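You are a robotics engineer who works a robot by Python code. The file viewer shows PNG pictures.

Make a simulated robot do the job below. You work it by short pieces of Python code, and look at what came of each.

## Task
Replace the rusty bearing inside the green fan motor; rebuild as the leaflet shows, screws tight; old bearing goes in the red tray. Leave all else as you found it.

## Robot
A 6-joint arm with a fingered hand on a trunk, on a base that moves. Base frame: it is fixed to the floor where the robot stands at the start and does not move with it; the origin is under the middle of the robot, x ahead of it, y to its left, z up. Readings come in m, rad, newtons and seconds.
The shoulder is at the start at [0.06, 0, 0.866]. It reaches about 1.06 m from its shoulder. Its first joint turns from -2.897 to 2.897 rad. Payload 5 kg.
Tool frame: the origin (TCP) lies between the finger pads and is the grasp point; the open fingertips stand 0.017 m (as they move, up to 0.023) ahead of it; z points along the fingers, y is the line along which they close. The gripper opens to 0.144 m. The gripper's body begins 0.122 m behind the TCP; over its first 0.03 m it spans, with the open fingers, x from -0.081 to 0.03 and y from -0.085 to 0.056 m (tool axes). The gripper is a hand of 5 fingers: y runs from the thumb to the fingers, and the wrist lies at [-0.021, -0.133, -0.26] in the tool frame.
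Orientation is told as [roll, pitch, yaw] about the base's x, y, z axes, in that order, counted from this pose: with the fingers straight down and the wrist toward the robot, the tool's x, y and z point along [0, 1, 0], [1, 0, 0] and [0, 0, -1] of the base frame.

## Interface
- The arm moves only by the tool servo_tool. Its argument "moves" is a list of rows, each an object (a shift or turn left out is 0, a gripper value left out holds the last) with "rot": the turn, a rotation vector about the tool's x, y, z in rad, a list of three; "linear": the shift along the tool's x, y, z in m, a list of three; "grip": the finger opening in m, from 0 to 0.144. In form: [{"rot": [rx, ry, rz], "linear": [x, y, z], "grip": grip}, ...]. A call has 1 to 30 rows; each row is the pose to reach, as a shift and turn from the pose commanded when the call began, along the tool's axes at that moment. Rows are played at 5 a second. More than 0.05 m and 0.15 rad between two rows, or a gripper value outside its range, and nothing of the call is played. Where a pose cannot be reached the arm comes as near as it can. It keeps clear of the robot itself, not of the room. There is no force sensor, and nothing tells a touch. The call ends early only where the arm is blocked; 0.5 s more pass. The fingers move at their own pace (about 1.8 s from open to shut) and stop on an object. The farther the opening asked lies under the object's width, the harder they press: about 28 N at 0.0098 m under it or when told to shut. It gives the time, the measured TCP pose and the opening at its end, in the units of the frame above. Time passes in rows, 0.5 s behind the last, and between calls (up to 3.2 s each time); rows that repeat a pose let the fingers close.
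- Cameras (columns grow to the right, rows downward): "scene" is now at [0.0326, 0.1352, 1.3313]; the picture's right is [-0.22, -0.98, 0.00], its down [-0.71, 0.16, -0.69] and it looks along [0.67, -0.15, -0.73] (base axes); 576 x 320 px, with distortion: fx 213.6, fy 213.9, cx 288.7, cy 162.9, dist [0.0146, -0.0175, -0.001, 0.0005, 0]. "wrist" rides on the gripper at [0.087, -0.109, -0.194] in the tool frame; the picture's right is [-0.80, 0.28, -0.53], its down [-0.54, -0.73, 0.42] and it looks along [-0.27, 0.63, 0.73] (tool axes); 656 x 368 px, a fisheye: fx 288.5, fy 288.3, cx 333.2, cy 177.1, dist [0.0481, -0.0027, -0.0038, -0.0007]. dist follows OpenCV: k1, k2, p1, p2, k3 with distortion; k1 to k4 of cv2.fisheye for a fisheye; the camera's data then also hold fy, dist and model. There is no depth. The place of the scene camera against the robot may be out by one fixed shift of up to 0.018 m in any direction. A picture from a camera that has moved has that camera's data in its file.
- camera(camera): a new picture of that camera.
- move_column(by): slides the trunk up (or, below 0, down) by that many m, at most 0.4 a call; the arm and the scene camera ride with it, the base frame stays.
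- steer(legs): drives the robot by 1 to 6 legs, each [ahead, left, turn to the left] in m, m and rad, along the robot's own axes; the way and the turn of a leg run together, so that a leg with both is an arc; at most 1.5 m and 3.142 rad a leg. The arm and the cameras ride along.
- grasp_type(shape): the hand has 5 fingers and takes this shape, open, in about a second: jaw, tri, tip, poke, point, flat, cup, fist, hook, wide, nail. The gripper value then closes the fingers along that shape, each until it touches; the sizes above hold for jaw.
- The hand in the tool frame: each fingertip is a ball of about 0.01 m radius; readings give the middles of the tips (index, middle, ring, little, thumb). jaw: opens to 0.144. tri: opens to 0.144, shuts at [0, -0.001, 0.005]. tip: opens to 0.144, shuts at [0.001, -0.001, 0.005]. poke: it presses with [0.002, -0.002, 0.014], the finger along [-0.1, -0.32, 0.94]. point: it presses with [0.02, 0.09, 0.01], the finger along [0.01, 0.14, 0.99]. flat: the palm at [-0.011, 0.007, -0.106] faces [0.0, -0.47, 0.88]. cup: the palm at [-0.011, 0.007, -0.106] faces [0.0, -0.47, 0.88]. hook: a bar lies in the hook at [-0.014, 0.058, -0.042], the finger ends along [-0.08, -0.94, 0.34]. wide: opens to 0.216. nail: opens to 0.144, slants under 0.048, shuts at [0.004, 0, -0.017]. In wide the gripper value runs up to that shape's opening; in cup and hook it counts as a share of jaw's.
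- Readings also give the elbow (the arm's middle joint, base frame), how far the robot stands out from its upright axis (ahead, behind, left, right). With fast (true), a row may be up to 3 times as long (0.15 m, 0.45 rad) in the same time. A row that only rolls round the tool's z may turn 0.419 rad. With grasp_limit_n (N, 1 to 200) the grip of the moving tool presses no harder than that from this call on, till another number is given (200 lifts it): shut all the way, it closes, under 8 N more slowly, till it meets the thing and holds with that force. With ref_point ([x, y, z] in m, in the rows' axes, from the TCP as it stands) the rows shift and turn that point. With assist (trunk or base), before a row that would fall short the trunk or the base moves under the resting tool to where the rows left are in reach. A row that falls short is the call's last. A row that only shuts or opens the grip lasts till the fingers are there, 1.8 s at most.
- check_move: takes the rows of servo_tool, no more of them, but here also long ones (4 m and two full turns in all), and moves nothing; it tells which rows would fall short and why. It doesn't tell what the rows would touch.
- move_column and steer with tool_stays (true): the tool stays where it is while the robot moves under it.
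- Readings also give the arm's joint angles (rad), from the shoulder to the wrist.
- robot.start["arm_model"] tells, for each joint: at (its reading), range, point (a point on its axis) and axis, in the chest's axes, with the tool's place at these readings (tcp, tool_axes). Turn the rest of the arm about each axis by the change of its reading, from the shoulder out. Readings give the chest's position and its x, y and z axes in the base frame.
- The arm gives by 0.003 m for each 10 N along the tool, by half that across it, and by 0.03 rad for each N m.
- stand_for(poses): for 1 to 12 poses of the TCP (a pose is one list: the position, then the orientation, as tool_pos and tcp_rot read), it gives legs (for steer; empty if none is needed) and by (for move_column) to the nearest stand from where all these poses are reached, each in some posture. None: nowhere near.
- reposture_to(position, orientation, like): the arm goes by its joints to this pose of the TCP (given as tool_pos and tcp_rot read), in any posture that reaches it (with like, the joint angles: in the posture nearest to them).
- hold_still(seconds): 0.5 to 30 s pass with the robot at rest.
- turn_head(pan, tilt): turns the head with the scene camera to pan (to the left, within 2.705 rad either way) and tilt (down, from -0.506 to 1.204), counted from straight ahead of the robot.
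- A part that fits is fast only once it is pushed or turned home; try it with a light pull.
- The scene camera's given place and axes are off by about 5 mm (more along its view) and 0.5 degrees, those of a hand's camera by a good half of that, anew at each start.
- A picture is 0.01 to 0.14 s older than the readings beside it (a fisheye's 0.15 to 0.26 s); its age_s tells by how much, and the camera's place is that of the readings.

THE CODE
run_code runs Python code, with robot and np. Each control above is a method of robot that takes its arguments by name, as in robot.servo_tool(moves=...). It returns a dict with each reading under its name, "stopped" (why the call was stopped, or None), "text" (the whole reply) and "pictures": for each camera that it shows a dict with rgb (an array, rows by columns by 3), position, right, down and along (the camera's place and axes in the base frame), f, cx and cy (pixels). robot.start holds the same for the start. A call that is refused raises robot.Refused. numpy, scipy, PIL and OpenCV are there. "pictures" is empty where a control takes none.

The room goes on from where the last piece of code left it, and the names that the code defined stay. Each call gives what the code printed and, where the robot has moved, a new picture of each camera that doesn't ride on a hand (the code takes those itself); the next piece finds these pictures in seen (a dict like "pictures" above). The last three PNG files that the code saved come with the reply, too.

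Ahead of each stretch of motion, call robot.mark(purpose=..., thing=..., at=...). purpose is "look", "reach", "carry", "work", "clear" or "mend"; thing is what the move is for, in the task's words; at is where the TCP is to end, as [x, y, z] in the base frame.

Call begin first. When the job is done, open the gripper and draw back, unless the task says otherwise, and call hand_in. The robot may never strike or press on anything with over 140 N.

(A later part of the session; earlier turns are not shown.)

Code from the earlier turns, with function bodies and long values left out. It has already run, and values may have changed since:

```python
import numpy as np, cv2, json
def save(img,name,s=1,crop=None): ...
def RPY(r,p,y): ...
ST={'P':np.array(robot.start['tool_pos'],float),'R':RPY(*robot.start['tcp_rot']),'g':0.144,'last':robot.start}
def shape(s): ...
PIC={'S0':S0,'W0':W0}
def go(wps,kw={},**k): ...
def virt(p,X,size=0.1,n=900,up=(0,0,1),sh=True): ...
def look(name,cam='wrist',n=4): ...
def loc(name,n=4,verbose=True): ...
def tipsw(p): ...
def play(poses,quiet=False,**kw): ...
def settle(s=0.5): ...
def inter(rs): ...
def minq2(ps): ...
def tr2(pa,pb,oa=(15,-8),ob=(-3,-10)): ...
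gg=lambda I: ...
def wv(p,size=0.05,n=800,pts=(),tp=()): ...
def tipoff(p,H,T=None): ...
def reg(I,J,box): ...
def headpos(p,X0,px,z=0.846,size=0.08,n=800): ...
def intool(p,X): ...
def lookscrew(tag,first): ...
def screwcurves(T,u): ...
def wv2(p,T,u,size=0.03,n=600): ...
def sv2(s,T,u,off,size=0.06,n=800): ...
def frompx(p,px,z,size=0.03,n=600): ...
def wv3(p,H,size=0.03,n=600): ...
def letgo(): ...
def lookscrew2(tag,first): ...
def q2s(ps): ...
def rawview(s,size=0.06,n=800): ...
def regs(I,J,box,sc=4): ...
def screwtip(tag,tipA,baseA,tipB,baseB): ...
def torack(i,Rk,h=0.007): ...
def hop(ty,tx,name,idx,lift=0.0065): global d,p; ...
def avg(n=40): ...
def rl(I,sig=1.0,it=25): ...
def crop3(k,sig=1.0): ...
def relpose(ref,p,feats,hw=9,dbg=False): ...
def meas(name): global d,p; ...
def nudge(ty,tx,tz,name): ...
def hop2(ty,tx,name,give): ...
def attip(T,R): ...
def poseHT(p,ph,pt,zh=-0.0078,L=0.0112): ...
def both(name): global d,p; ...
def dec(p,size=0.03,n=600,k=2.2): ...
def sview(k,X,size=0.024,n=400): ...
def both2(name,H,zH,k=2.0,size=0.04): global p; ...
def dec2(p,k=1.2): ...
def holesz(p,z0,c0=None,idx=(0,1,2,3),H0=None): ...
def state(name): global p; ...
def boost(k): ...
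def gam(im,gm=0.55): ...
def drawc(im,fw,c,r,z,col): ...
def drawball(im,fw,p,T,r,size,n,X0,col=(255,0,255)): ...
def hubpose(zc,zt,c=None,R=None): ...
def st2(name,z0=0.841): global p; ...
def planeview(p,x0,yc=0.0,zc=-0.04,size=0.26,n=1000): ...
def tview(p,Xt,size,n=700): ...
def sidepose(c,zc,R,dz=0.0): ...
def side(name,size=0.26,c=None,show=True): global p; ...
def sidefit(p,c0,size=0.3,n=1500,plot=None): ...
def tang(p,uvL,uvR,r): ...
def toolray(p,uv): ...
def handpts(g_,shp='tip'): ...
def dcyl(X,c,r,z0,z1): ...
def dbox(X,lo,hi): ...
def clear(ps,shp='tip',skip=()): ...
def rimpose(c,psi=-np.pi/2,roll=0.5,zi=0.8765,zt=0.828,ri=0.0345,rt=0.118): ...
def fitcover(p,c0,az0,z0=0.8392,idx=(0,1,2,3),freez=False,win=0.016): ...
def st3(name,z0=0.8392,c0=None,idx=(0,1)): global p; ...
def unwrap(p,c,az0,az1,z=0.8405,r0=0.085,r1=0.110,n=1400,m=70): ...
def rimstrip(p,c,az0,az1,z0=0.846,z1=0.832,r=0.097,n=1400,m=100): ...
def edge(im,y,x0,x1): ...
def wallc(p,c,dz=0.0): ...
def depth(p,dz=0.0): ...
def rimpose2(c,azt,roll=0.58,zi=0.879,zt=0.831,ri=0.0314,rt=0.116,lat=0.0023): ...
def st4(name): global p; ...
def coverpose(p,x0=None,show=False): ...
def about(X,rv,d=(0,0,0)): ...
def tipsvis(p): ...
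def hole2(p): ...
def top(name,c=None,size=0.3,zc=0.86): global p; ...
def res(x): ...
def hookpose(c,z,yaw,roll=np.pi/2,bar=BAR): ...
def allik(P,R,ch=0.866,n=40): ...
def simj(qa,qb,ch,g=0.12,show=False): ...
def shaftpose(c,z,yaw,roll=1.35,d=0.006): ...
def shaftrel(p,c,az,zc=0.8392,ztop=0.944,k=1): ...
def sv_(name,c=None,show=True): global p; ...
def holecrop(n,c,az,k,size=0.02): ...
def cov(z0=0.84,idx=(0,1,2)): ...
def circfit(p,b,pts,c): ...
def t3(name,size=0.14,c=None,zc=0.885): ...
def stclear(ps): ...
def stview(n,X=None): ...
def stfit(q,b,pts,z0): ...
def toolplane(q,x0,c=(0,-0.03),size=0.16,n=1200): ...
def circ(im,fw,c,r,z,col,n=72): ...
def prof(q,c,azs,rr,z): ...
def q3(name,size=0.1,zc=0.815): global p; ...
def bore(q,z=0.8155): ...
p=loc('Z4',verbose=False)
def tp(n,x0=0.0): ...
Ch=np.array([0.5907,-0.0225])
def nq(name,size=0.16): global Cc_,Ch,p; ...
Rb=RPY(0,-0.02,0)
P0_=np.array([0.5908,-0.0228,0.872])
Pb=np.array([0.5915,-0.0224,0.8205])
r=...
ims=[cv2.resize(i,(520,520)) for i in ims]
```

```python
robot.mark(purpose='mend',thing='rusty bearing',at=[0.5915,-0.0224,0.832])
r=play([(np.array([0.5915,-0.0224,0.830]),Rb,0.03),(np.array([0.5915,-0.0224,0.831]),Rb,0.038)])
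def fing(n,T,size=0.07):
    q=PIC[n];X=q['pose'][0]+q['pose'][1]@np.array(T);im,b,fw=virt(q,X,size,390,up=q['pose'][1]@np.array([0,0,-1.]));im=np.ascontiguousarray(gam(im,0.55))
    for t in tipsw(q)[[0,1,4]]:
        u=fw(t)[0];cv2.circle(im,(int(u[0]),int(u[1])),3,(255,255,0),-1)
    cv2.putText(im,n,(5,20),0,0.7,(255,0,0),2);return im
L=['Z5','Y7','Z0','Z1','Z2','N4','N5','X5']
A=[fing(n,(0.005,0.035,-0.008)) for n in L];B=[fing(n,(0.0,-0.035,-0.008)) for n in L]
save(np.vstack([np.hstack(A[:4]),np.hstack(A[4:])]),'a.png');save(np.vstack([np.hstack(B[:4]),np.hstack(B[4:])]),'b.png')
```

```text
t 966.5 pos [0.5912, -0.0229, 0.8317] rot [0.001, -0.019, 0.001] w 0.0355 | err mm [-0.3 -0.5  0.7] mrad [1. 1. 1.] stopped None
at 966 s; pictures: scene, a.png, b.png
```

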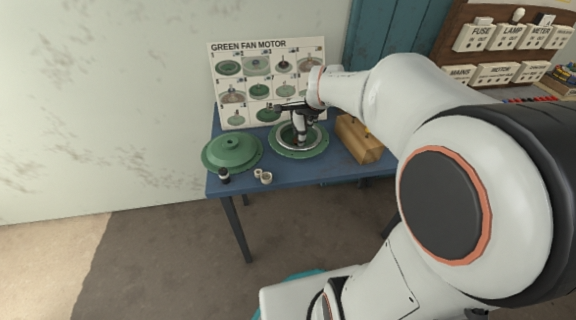

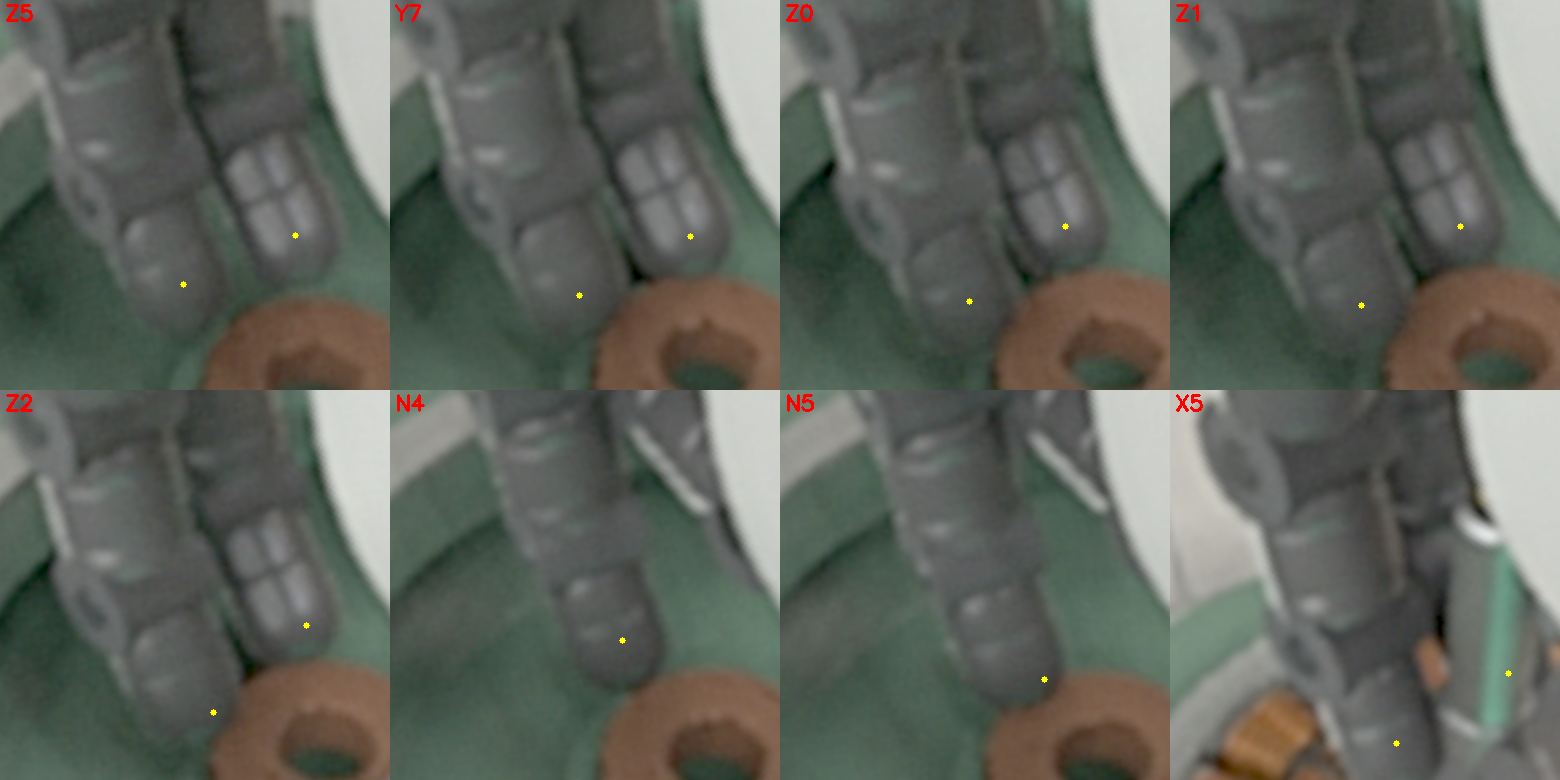

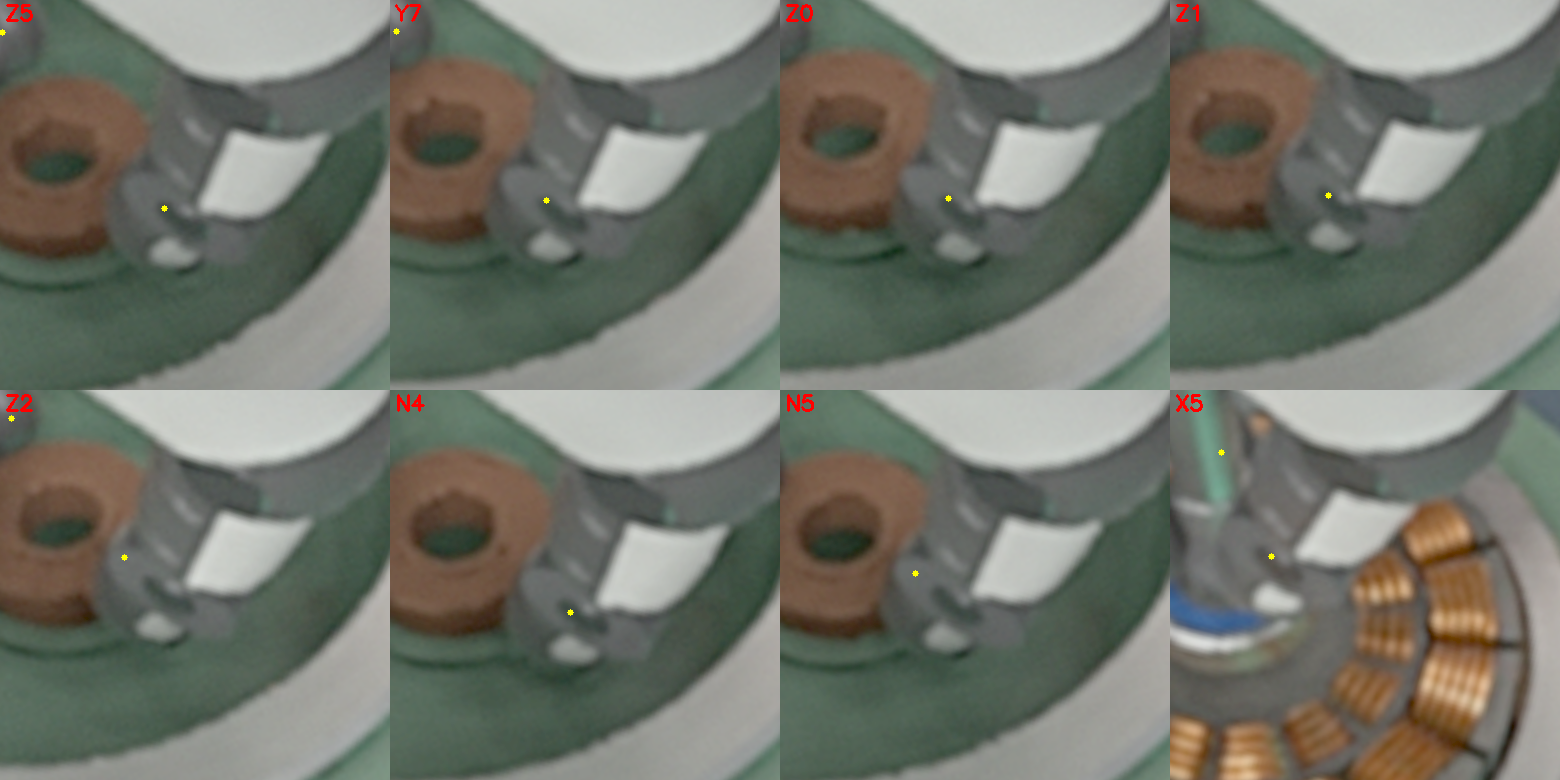

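```python
Pb=np.array([0.5912,-0.0222,0.8125])
robot.mark(purpose='mend',thing='rusty bearing',at=[0.5912,-0.0222,0.821])
r=go([(Pb,Rb,0.038,0.006)])
ims=[nq('N7',0.1)]
r=play([(Pb,Rb,0.0)]*3,grasp_limit_n=16);settle()
ims.append(nq('N8',0.1))
ims=[cv2.resize(i,(700,700)) for i in ims];save(np.hstack(ims),'a.png')
```

```text
t 968.1 pos [0.5905, -0.0233, 0.8214] rot [0.004, -0.013, -0.001] w 0.0375 | err mm [-0.7 -1.1  8.9] mrad [ 4.  7. -1.] stopped None
N7 t 968.1 give [-0.  -0.   8.9] rot [3.3 7.2 0. ] housing [ 0.5906 -0.0225  1.0975] tips rel [[30.8, 1.2, 1.0], [-29.3, 0.1, 1.5]] tool [[0.9, 30.2, 5.3], [-0.2, -29.9, 4.1]] w 0.0375
t 969.2 pos [0.5904, -0.0236, 0.8214] rot [0.004, -0.016, -0.001] w 0.0349 | err mm [-0.8 -1.4  8.9] mrad [ 4.  4. -1.] stopped None
N8 t 969.7 give [-0.2 -0.7  8.7] rot [3.3 3.3 0.8] housing [ 0.5905 -0.0226  1.0972] tips rel [[25.6, -1.0, 0.9], [-28.5, 0.5, 1.3]] tool [[-0.7, 25.0, 5.2], [0.8, -29.1, 3.9]] w 0.0349
at 970 s; pictures: scene, a.png
```

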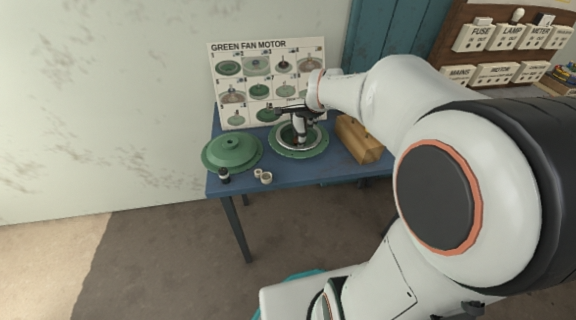

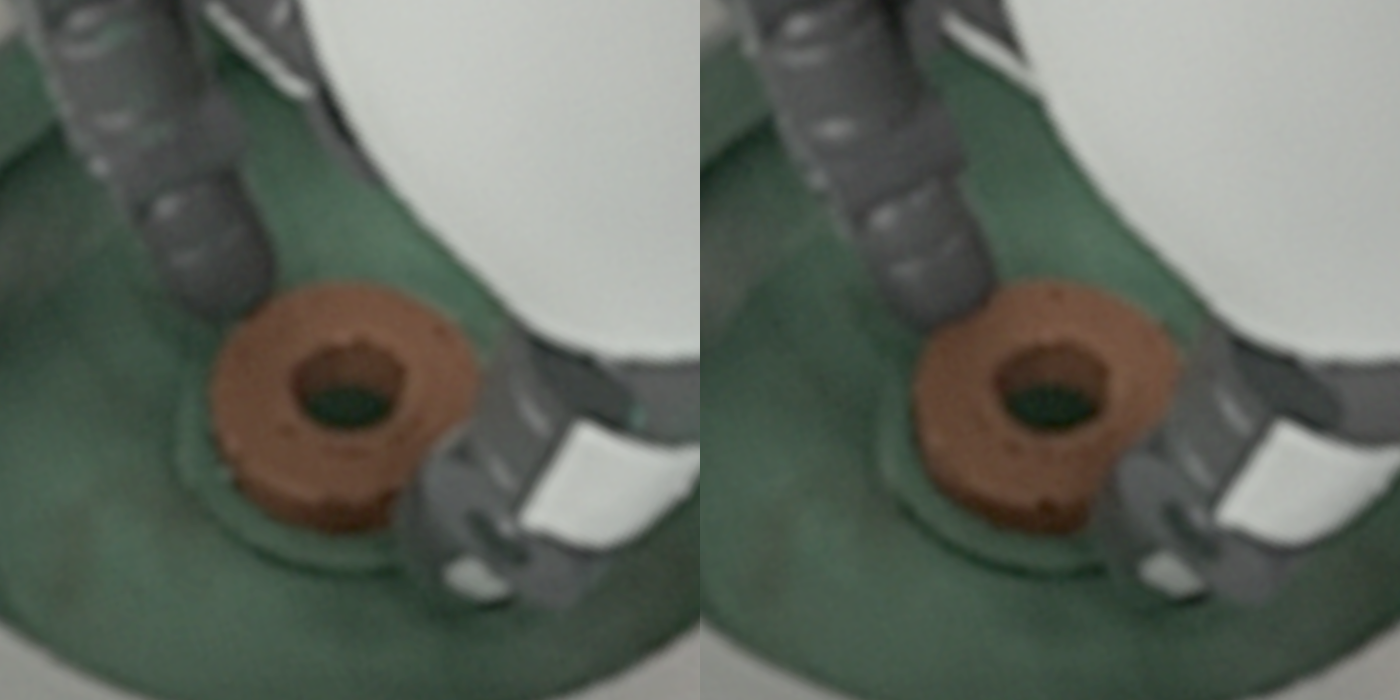

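```python
def fing2(n,X,size=0.045):
    q=PIC[n];im,b,fw=virt(q,X,size,700);im=np.ascontiguousarray(gam(im,0.5))
    for t in tipsw(q)[[0,4]]:
        u=fw(t)[0];cv2.circle(im,(int(u[0]),int(u[1])),3,(255,255,0),-1);cv2.circle(im,(int(u[0]),int(u[1])),int(0.0085/size*700),(255,255,0),1)
    circ(im,fw,Ch,0.02,0.8155,(0,255,255),90);circ(im,fw,Ch,0.0263,0.808,(255,0,0),90)
    cv2.putText(im,n,(5,20),0,0.7,(255,0,0),2);return im
p=loc('N9',n=8,verbose=False)
X=np.r_[Ch+[0.025,0],0.818];X2=np.r_[Ch-[0.027,0],0.815]
save(np.vstack([np.hstack([fing2('N4',X),fing2('N9',X)]),np.hstack([fing2('N4',X2),fing2('N9',X2)])]),'a.png')
```

```text
at 970 s; pictures: a.png
```

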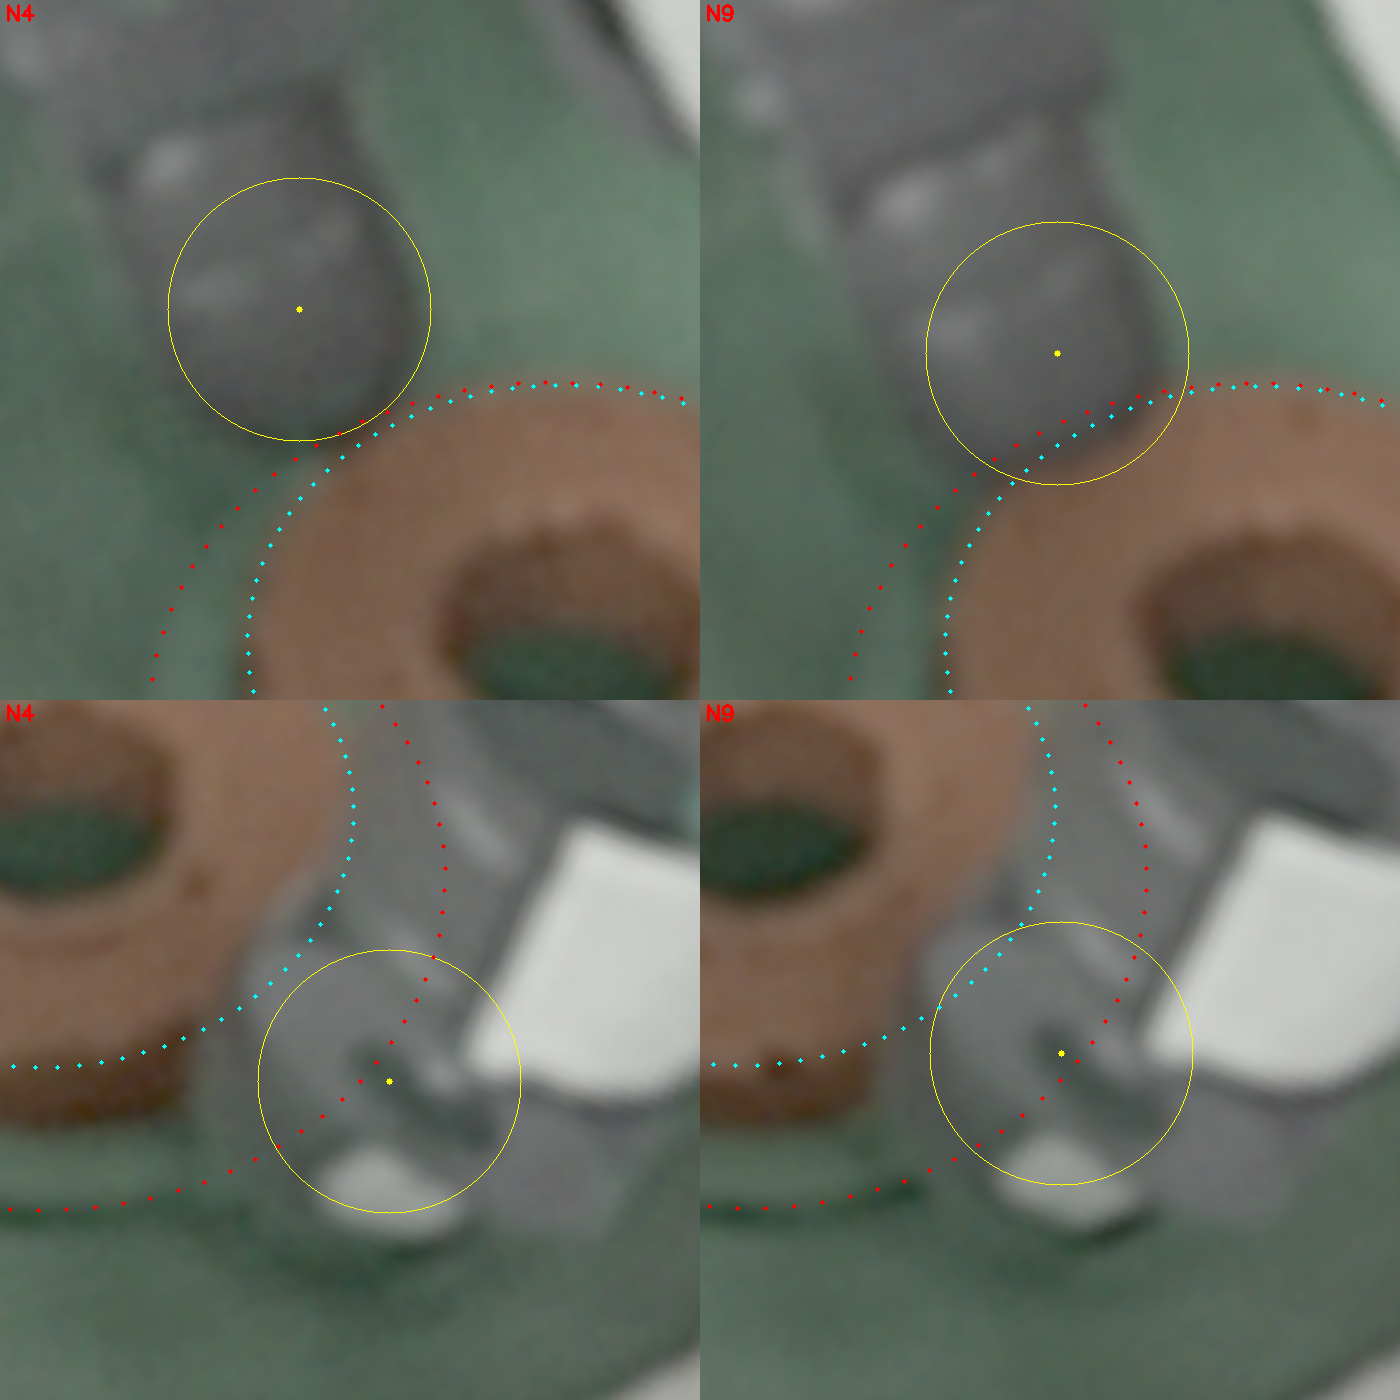

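```python
Rb=RPY(0,0.02,0);Pb=np.array([0.5914,-0.0217,0.8120])
r=play([(ST['P'],ST['R'],0.0),(Pb,Rb,0.0),(Pb,Rb,0.0)],grasp_limit_n=5)
ims=[nq('N10',0.1)]
r=play([(Pb,Rb,0.0)]*2,grasp_limit_n=17)
ims.append(nq('N11',0.1))
ims=[cv2.resize(i,(700,700)) for i in ims];save(np.hstack(ims),'a.png')
```

```text
t 970.8 pos [0.5925, -0.022, 0.8219] rot [-0.004, 0.001, 0.0] w 0.0336 | err mm [ 1.1 -0.3  9.9] mrad [ -4. -19.   0.] stopped None
N10 t 970.8 give [ 2.  -1.   8.9] rot [ -2.9 -17.3  -0.1] housing [ 0.5906 -0.0225  1.0962] tips rel [[25.8, -0.6, -0.3], [-28.7, -0.2, 1.4]] tool [[-0.3, 23.1, 5.6], [0.0, -31.4, 4.0]] w 0.0336
t 971.7 pos [0.5926, -0.022, 0.8216] rot [-0.001, 0.003, -0.003] w 0.0345 | err mm [ 1.2 -0.3  9.6] mrad [ -1. -17.  -3.] stopped None
N11 t 971.7 give [ 1.4 -1.6  9.3] rot [ -4.3 -16.6  -3.2] housing [ 0.5906 -0.0224  1.0959] tips rel [[24.9, -1.2, 1.2], [-28.2, -1.5, 2.5]] tool [[-0.2, 22.7, 4.5], [-0.7, -30.4, 3.4]] w 0.0345
at 972 s; pictures: scene, a.png
```

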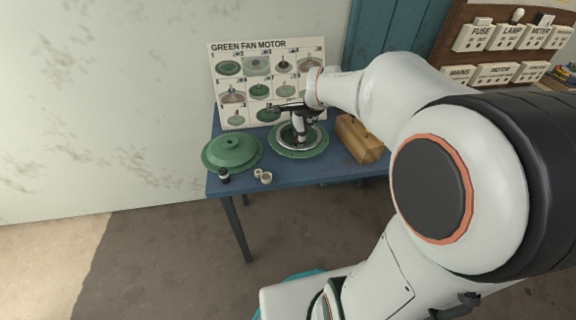

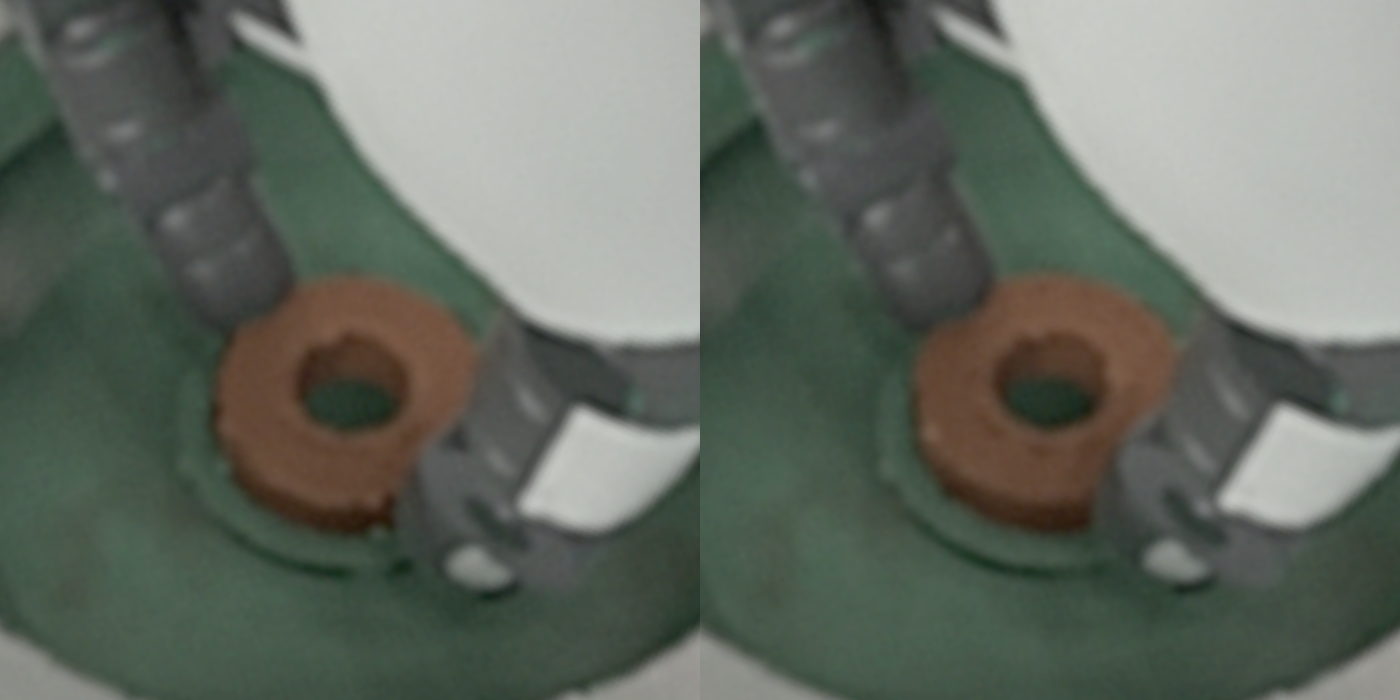

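```python
Rb=RPY(0,0.004,0);Pb=np.array([0.5925,-0.0222,0.8215])
robot.mark(purpose='work',thing='rusty bearing',at=(Pb+[0,0,0.015]).tolist())
ims=[]
for i,dz in enumerate((0.0,0.003,0.0055,0.008,0.012,0.018)):
    r=play([(Pb+[0,0,dz],Rb,None)]);ims.append(nq('N12_%d'%i,0.1))
    if p['tips'][0,1]-p['tips'][4,1]<0.044: break
ims=[cv2.resize(i,(520,520)) for i in ims]
while len(ims)<6: ims.append(ims[-1]*0)
save(np.vstack([np.hstack(ims[:3]),np.hstack(ims[3:])]),'a.png')
```

```text
t 972.1 pos [0.592, -0.0227, 0.8212] rot [0.0, 0.002, -0.003] w 0.0332 | err mm [-0.5 -0.5 -0.3] mrad [-0. -2. -3.] stopped None
N12_0 t 972.1 give [ 0.5 -0.5 -0.5] rot [-0.   0.8 -1.5] housing [ 0.5907 -0.0225  1.0964] tips rel [[25.8, 0.0, 0.2], [-26.8, -0.5, 1.3]] tool [[0.3, 23.5, 5.2], [-0.3, -29.1, 4.3]] w 0.0332
t 972.8 pos [0.5929, -0.0244, 0.8295] rot [-0.001, 0.003, -0.003] w 0.0308 | err mm [ 0.4 -2.2  5. ] mrad [-1. -1. -3.] stopped None
N12_1 t 972.8 give [ 0.9 -1.4  4. ] rot [-3.   0.6 -2.4] housing [ 0.5903 -0.0226  1.0949] tips rel [[23.6, 0.1, 8.4], [-18.0, -0.8, 10.3]] tool [[1.2, 20.5, 4.5], [0.2, -21.1, 2.8]] w 0.0308
at 973 s; pictures: scene, a.png
```

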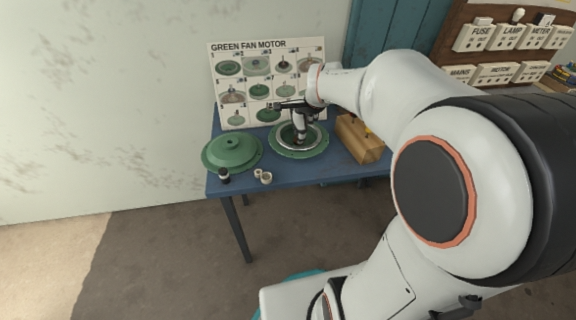

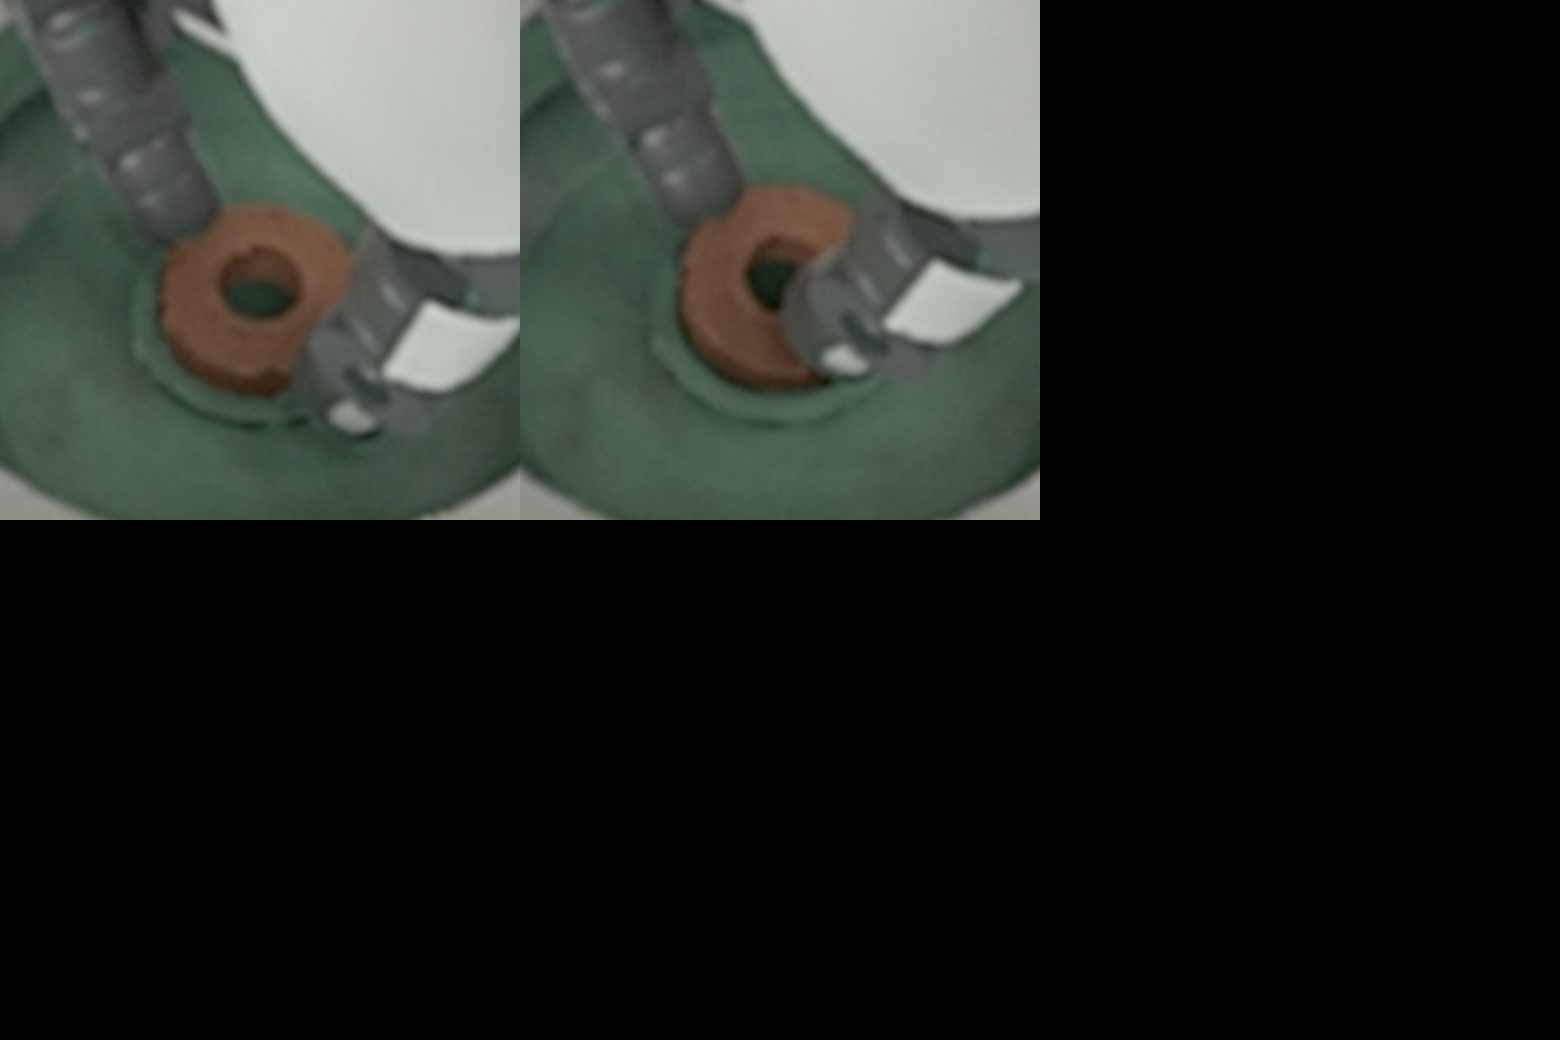

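```python
p=loc('N13',n=8,verbose=False);print(np.round((p['pose'][0]-ST['P'])*1000,1),np.round((tipsw(p)[[0,4]]-np.r_[Ch,0.8155])*1000,1))
im,b,fw=virt(p,np.r_[Ch,0.816],0.08,1000);im=np.ascontiguousarray(gam(im,0.55));raw=im.copy()
circ(im,fw,Ch,0.02,0.8155,(0,255,255),90);circ(im,fw,Ch,0.0263,0.808,(255,0,0),90)
for t in tipsw(p)[[0,4]]:
    u=fw(t)[0];cv2.circle(im,(int(u[0]),int(u[1])),3,(255,255,0),-1)
save(im,'a.png')
s=look('N13s','scene',8);im2,b2,fw2=virt(s,(Ch[0],Ch[1],0.82),0.15,800);save(gam(im2,0.7),'c.png')
```

```text
[ 0.9 -1.4  4. ] [[ 23.6   0.1   8.4]
 [-18.   -0.8  10.3]]
at 973 s; pictures: a.png, c.png
```

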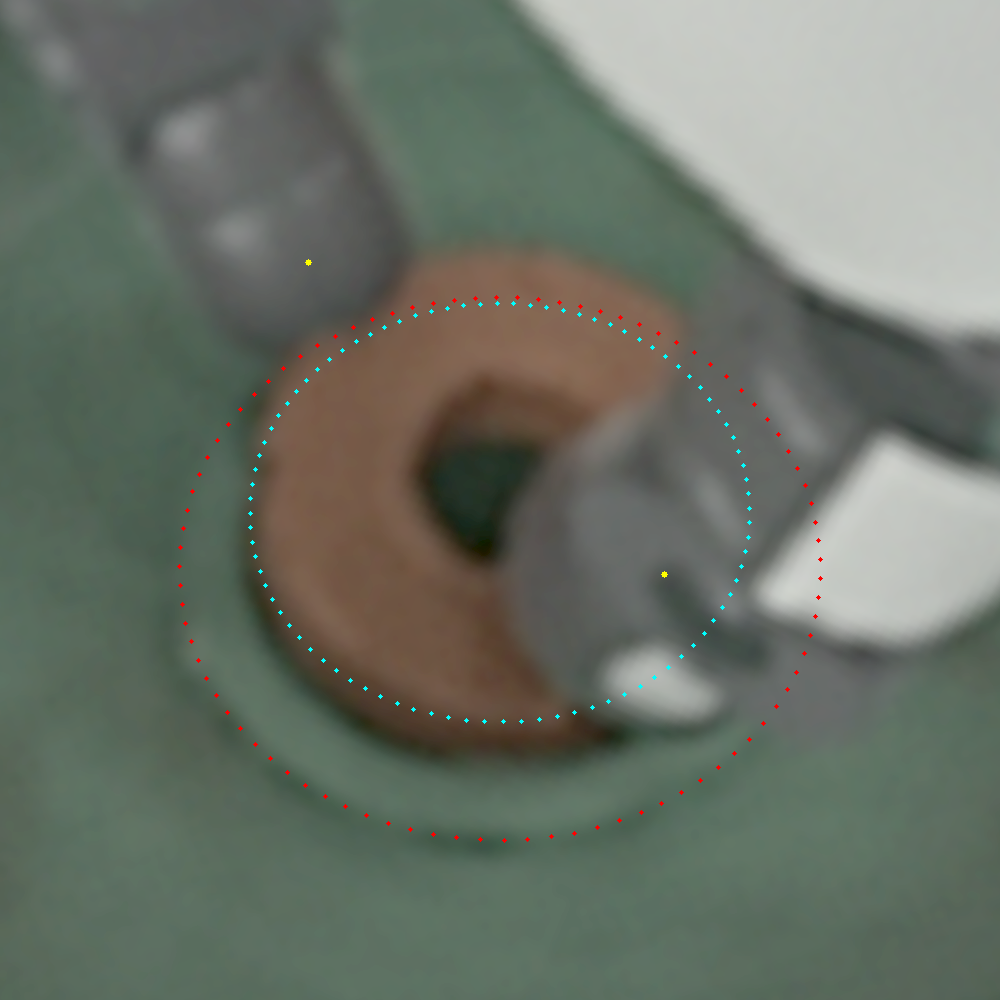

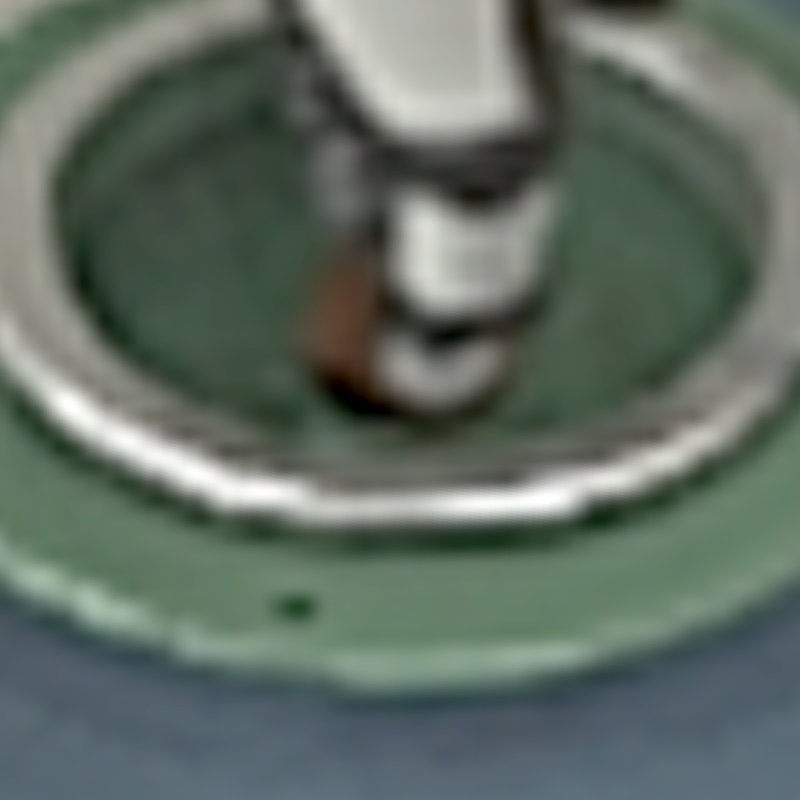

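```python
robot.mark(purpose='mend',thing='rusty bearing',at=[0.5845,-0.0228,0.824])
y_=-0.0222;R0_=ST['R']
rows=[(np.array([Ch[0]+(9.8-g*500)/1000,y_,z]),R0_,g) for g,z in ((0.018,0.8262),(0.022,0.8275),(0.026,0.8283),(0.030,0.8285))]
r=play(rows,grasp_limit_n=10)
ims=[nq('N14',0.1)]
save(ims[0],'a.png')
```

```text
t 974.1 pos [0.5859, -0.0212, 0.8313] rot [-0.001, 0.002, -0.003] w 0.0322 | err mm [0.8 1.  2.8] mrad [-1. -2. -3.] stopped None
N14 t 974.1 give [ 1.5 -0.8  1.7] rot [-2.8 -1.6 -2. ] housing [ 0.5879 -0.0226  1.0922] tips rel [[24.7, -0.8, 10.0], [-23.8, -0.3, 11.1]] tool [[-0.4, 26.0, 4.6], [0.0, -22.5, 3.6]] w 0.0322
at 974 s; pictures: scene, a.png
```

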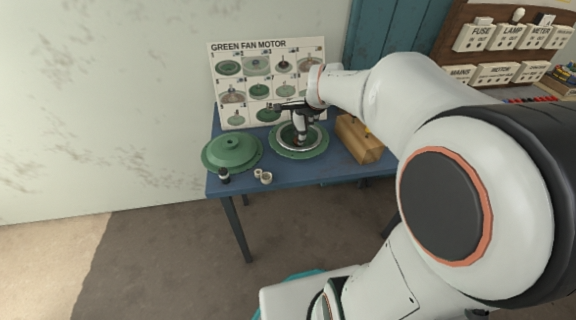

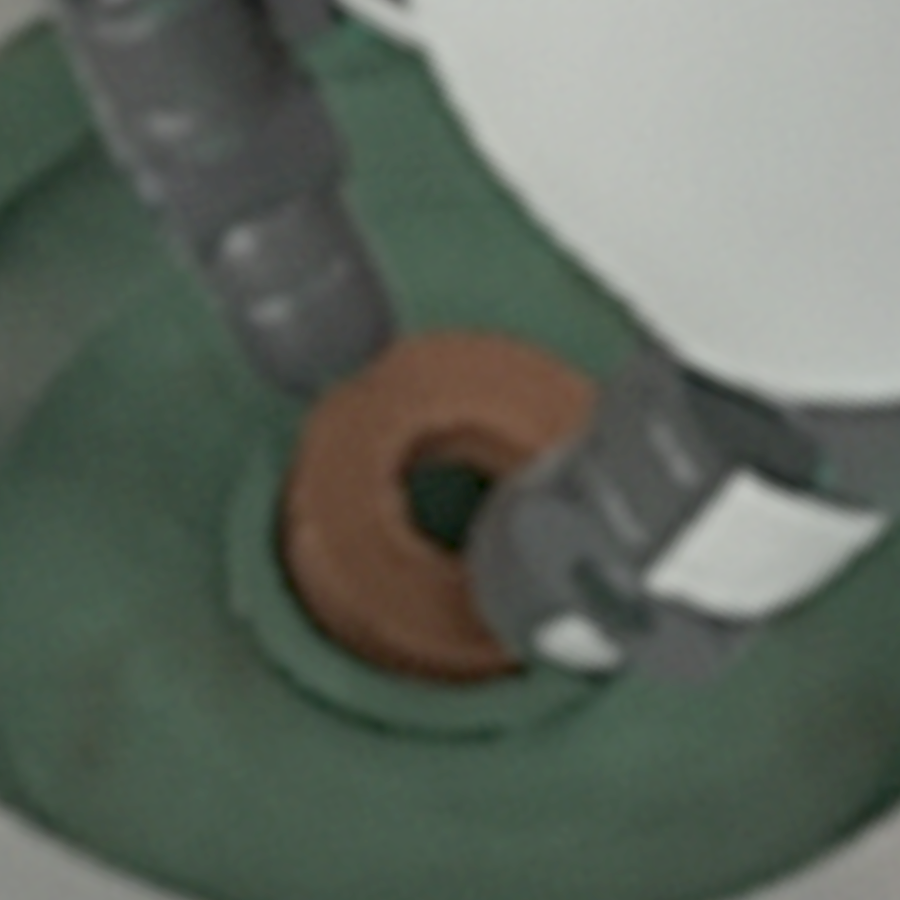

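```python
P_=ST['P'].copy()
rows=[(P_+[-0.0022,0,0.0008],R0_,0.034),(P_+[-0.0044,0,0.0012],R0_,0.038),(P_+[-0.0044,0,0.0012],R0_,0.038)]
r=play(rows);settle()
save(nq('N15',0.1),'a.png')
```

```text
t 975.2 pos [0.5805, -0.0236, 0.8303] rot [-0.001, 0.001, -0.002] w 0.0392 | err mm [-0.2 -1.4  0.6] mrad [-1. -3. -2.] stopped None
N15 t 975.7 give [ 1.5 -1.4  1.1] rot [-1.3 -2.6 -0.8] housing [ 0.5879 -0.0228  1.0956] tips rel [[22.2, 0.0, 10.1], [-31.5, -0.8, 12.6]] tool [[0.9, 28.0, 5.2], [0.0, -25.7, 2.7]] w 0.0378
at 976 s; pictures: scene, a.png
```

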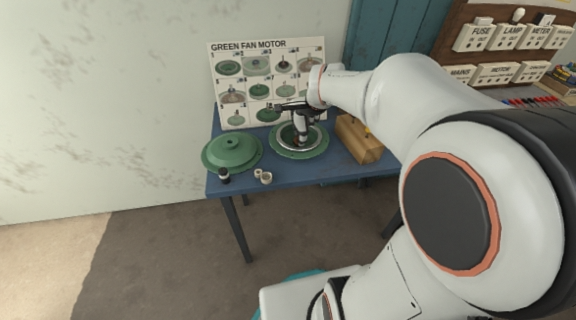

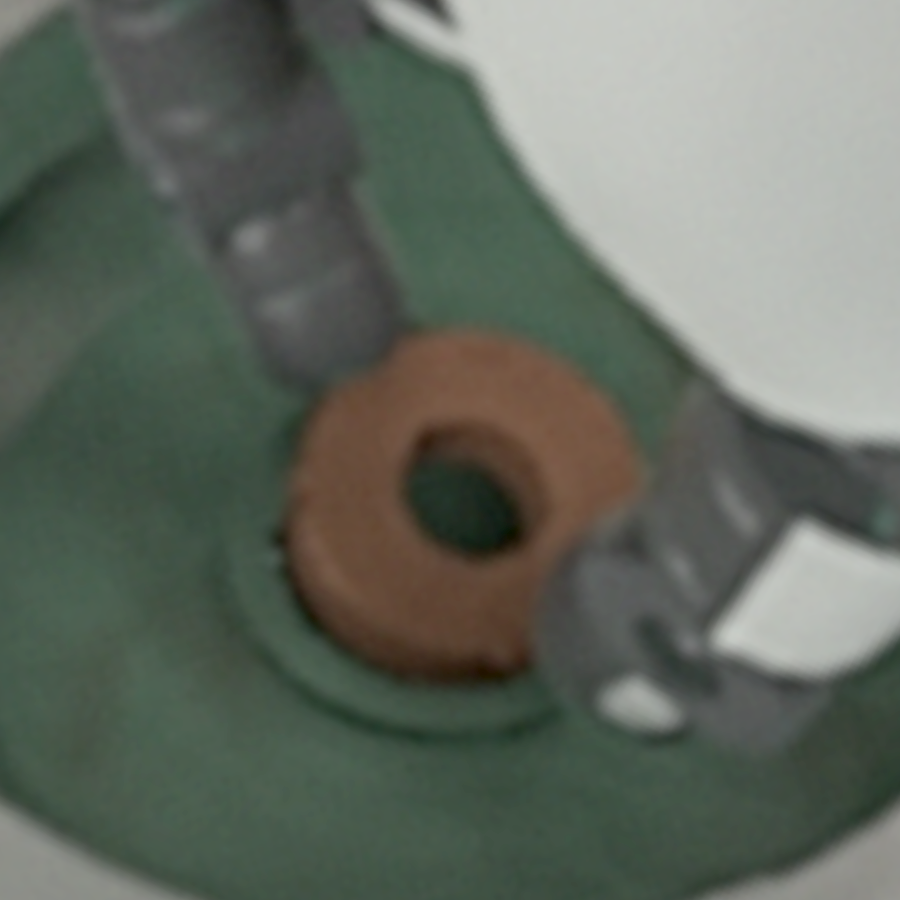

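```python
ti=np.array([0.0005,0.028,0.005]);Xi=ST['P']+ST['R']@ti
def abt(pitch,d): 
    R=RPY(0,pitch,0);return Xi+np.array(d)-R@ti,R
P1,R1=abt(-0.15,(-0.0008,0.0003,-0.003))
rows=[(*abt(0.004-0.154*u,np.array((-0.0008,0.0003,-0.003))*u),None) for u in (0.2,0.45,0.7,0.92,1.0)]
r=play(rows);settle()
save(nq('N16',0.1),'a.png')
```

```text
t 977.2 pos [0.5791, -0.0228, 0.8254] rot [0.002, -0.151, -0.001] w 0.0374 | err mm [-0.4 -0.9  3.1] mrad [ 2. -1. -1.] stopped None
N16 t 977.7 give [ 0.5 -1.2  2.2] rot [ 2.3 -1.4 -0.3] housing [ 0.5849 -0.0224  1.0972] tips rel [[22.2, -0.0, 8.2], [-32.0, -0.6, 1.7]] tool [[0.7, 26.8, 4.9], [0.1, -27.8, 3.2]] w 0.0391
at 978 s; pictures: scene, a.png
```

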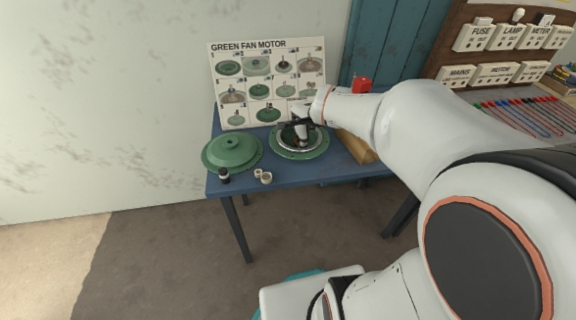

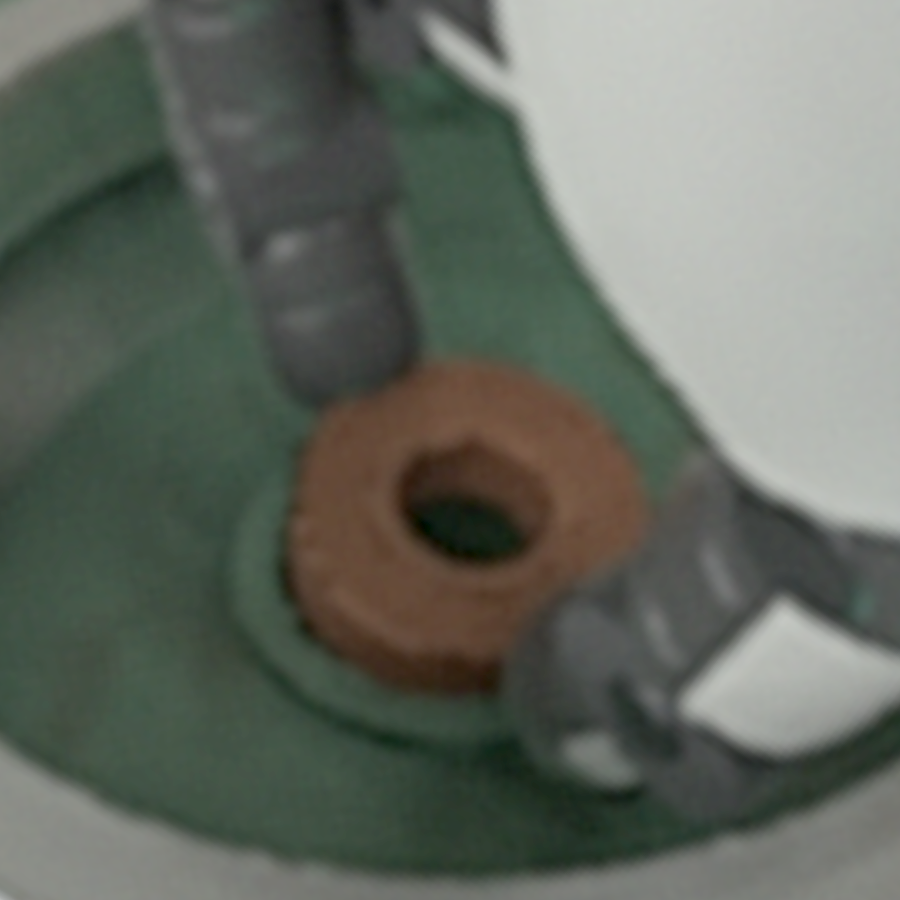

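```python
robot.mark(purpose='work',thing='rusty bearing',at=(ST['P']+[0.004,0,0.012]).tolist())
P_=ST['P'].copy();R_=ST['R']
r=play([(P_+[0.001,0.0005,0.0012],R_,0.0),(P_+[0.002,0.0005,0.0014],R_,0.0),(P_+[0.0025,0.0005,0.0014],R_,0.0),(P_+[0.0025,0.0005,0.0014],R_,0.0)],grasp_limit_n=7);settle()
save(nq('N17',0.1),'a.png')
```

```text
t 978.9 pos [0.5796, -0.0221, 0.8248] rot [0.002, -0.149, -0.002] w 0.0375 | err mm [-2.4 -0.7  1.1] mrad [ 2.  1. -2.] stopped None
N17 t 979.4 give [-0.7 -1.3  1.2] rot [ 2.4  1.1 -0.8] housing [ 0.5836 -0.0226  1.0957] tips rel [[25.1, 1.5, 8.5], [-28.8, -0.0, 1.5]] tool [[1.6, 27.0, 5.0], [0.0, -27.4, 3.9]] w 0.0371
at 979 s; pictures: scene, a.png
```

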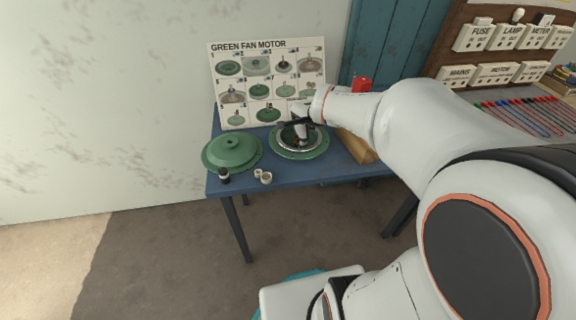

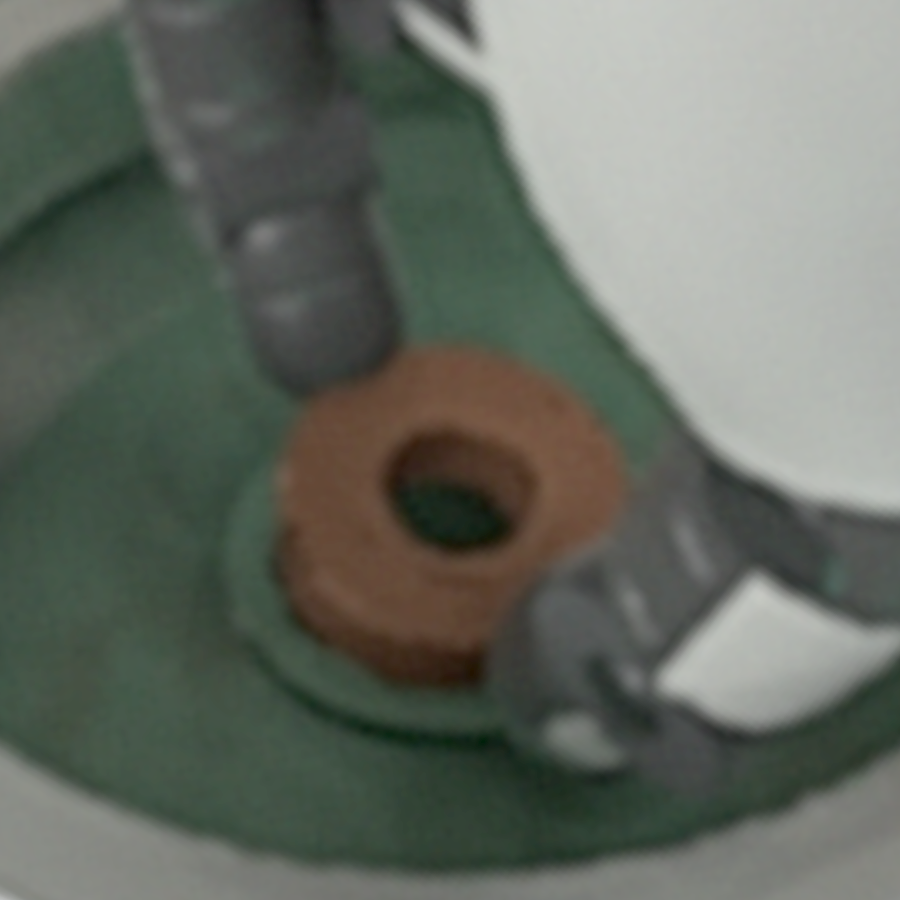

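```python
P_=ST['P'].copy()
r=play([(P_+d,R_,None) for d in ([0.001,0,0.0015],[0.0025,0,0.0035],[0.004,0,0.006],[0.005,0,0.010],[0.0055,0,0.014],[0.0055,0,0.016])]);settle()
save(nq('N18',0.1),'a.png')
```

```text
t 981.1 pos [0.5862, -0.0217, 0.8397] rot [0.002, -0.15, 0.0] w 0.0216 | err mm [-1.3 -0.3 -0. ] mrad [ 2. -0.  0.] stopped None
N18 t 981.8 give [ 0.3 -0.8 -1.2] rot [ 1.2  0.  -0.1] housing [ 0.5837 -0.0226  1.0968] tips rel [[15.3, 2.3, 17.3], [-6.2, 0.0, 17.0]] tool [[1.9, 10.3, 7.3], [-0.4, -11.1, 4.4]] w 0.0
at 982 s; pictures: scene, a.png
```

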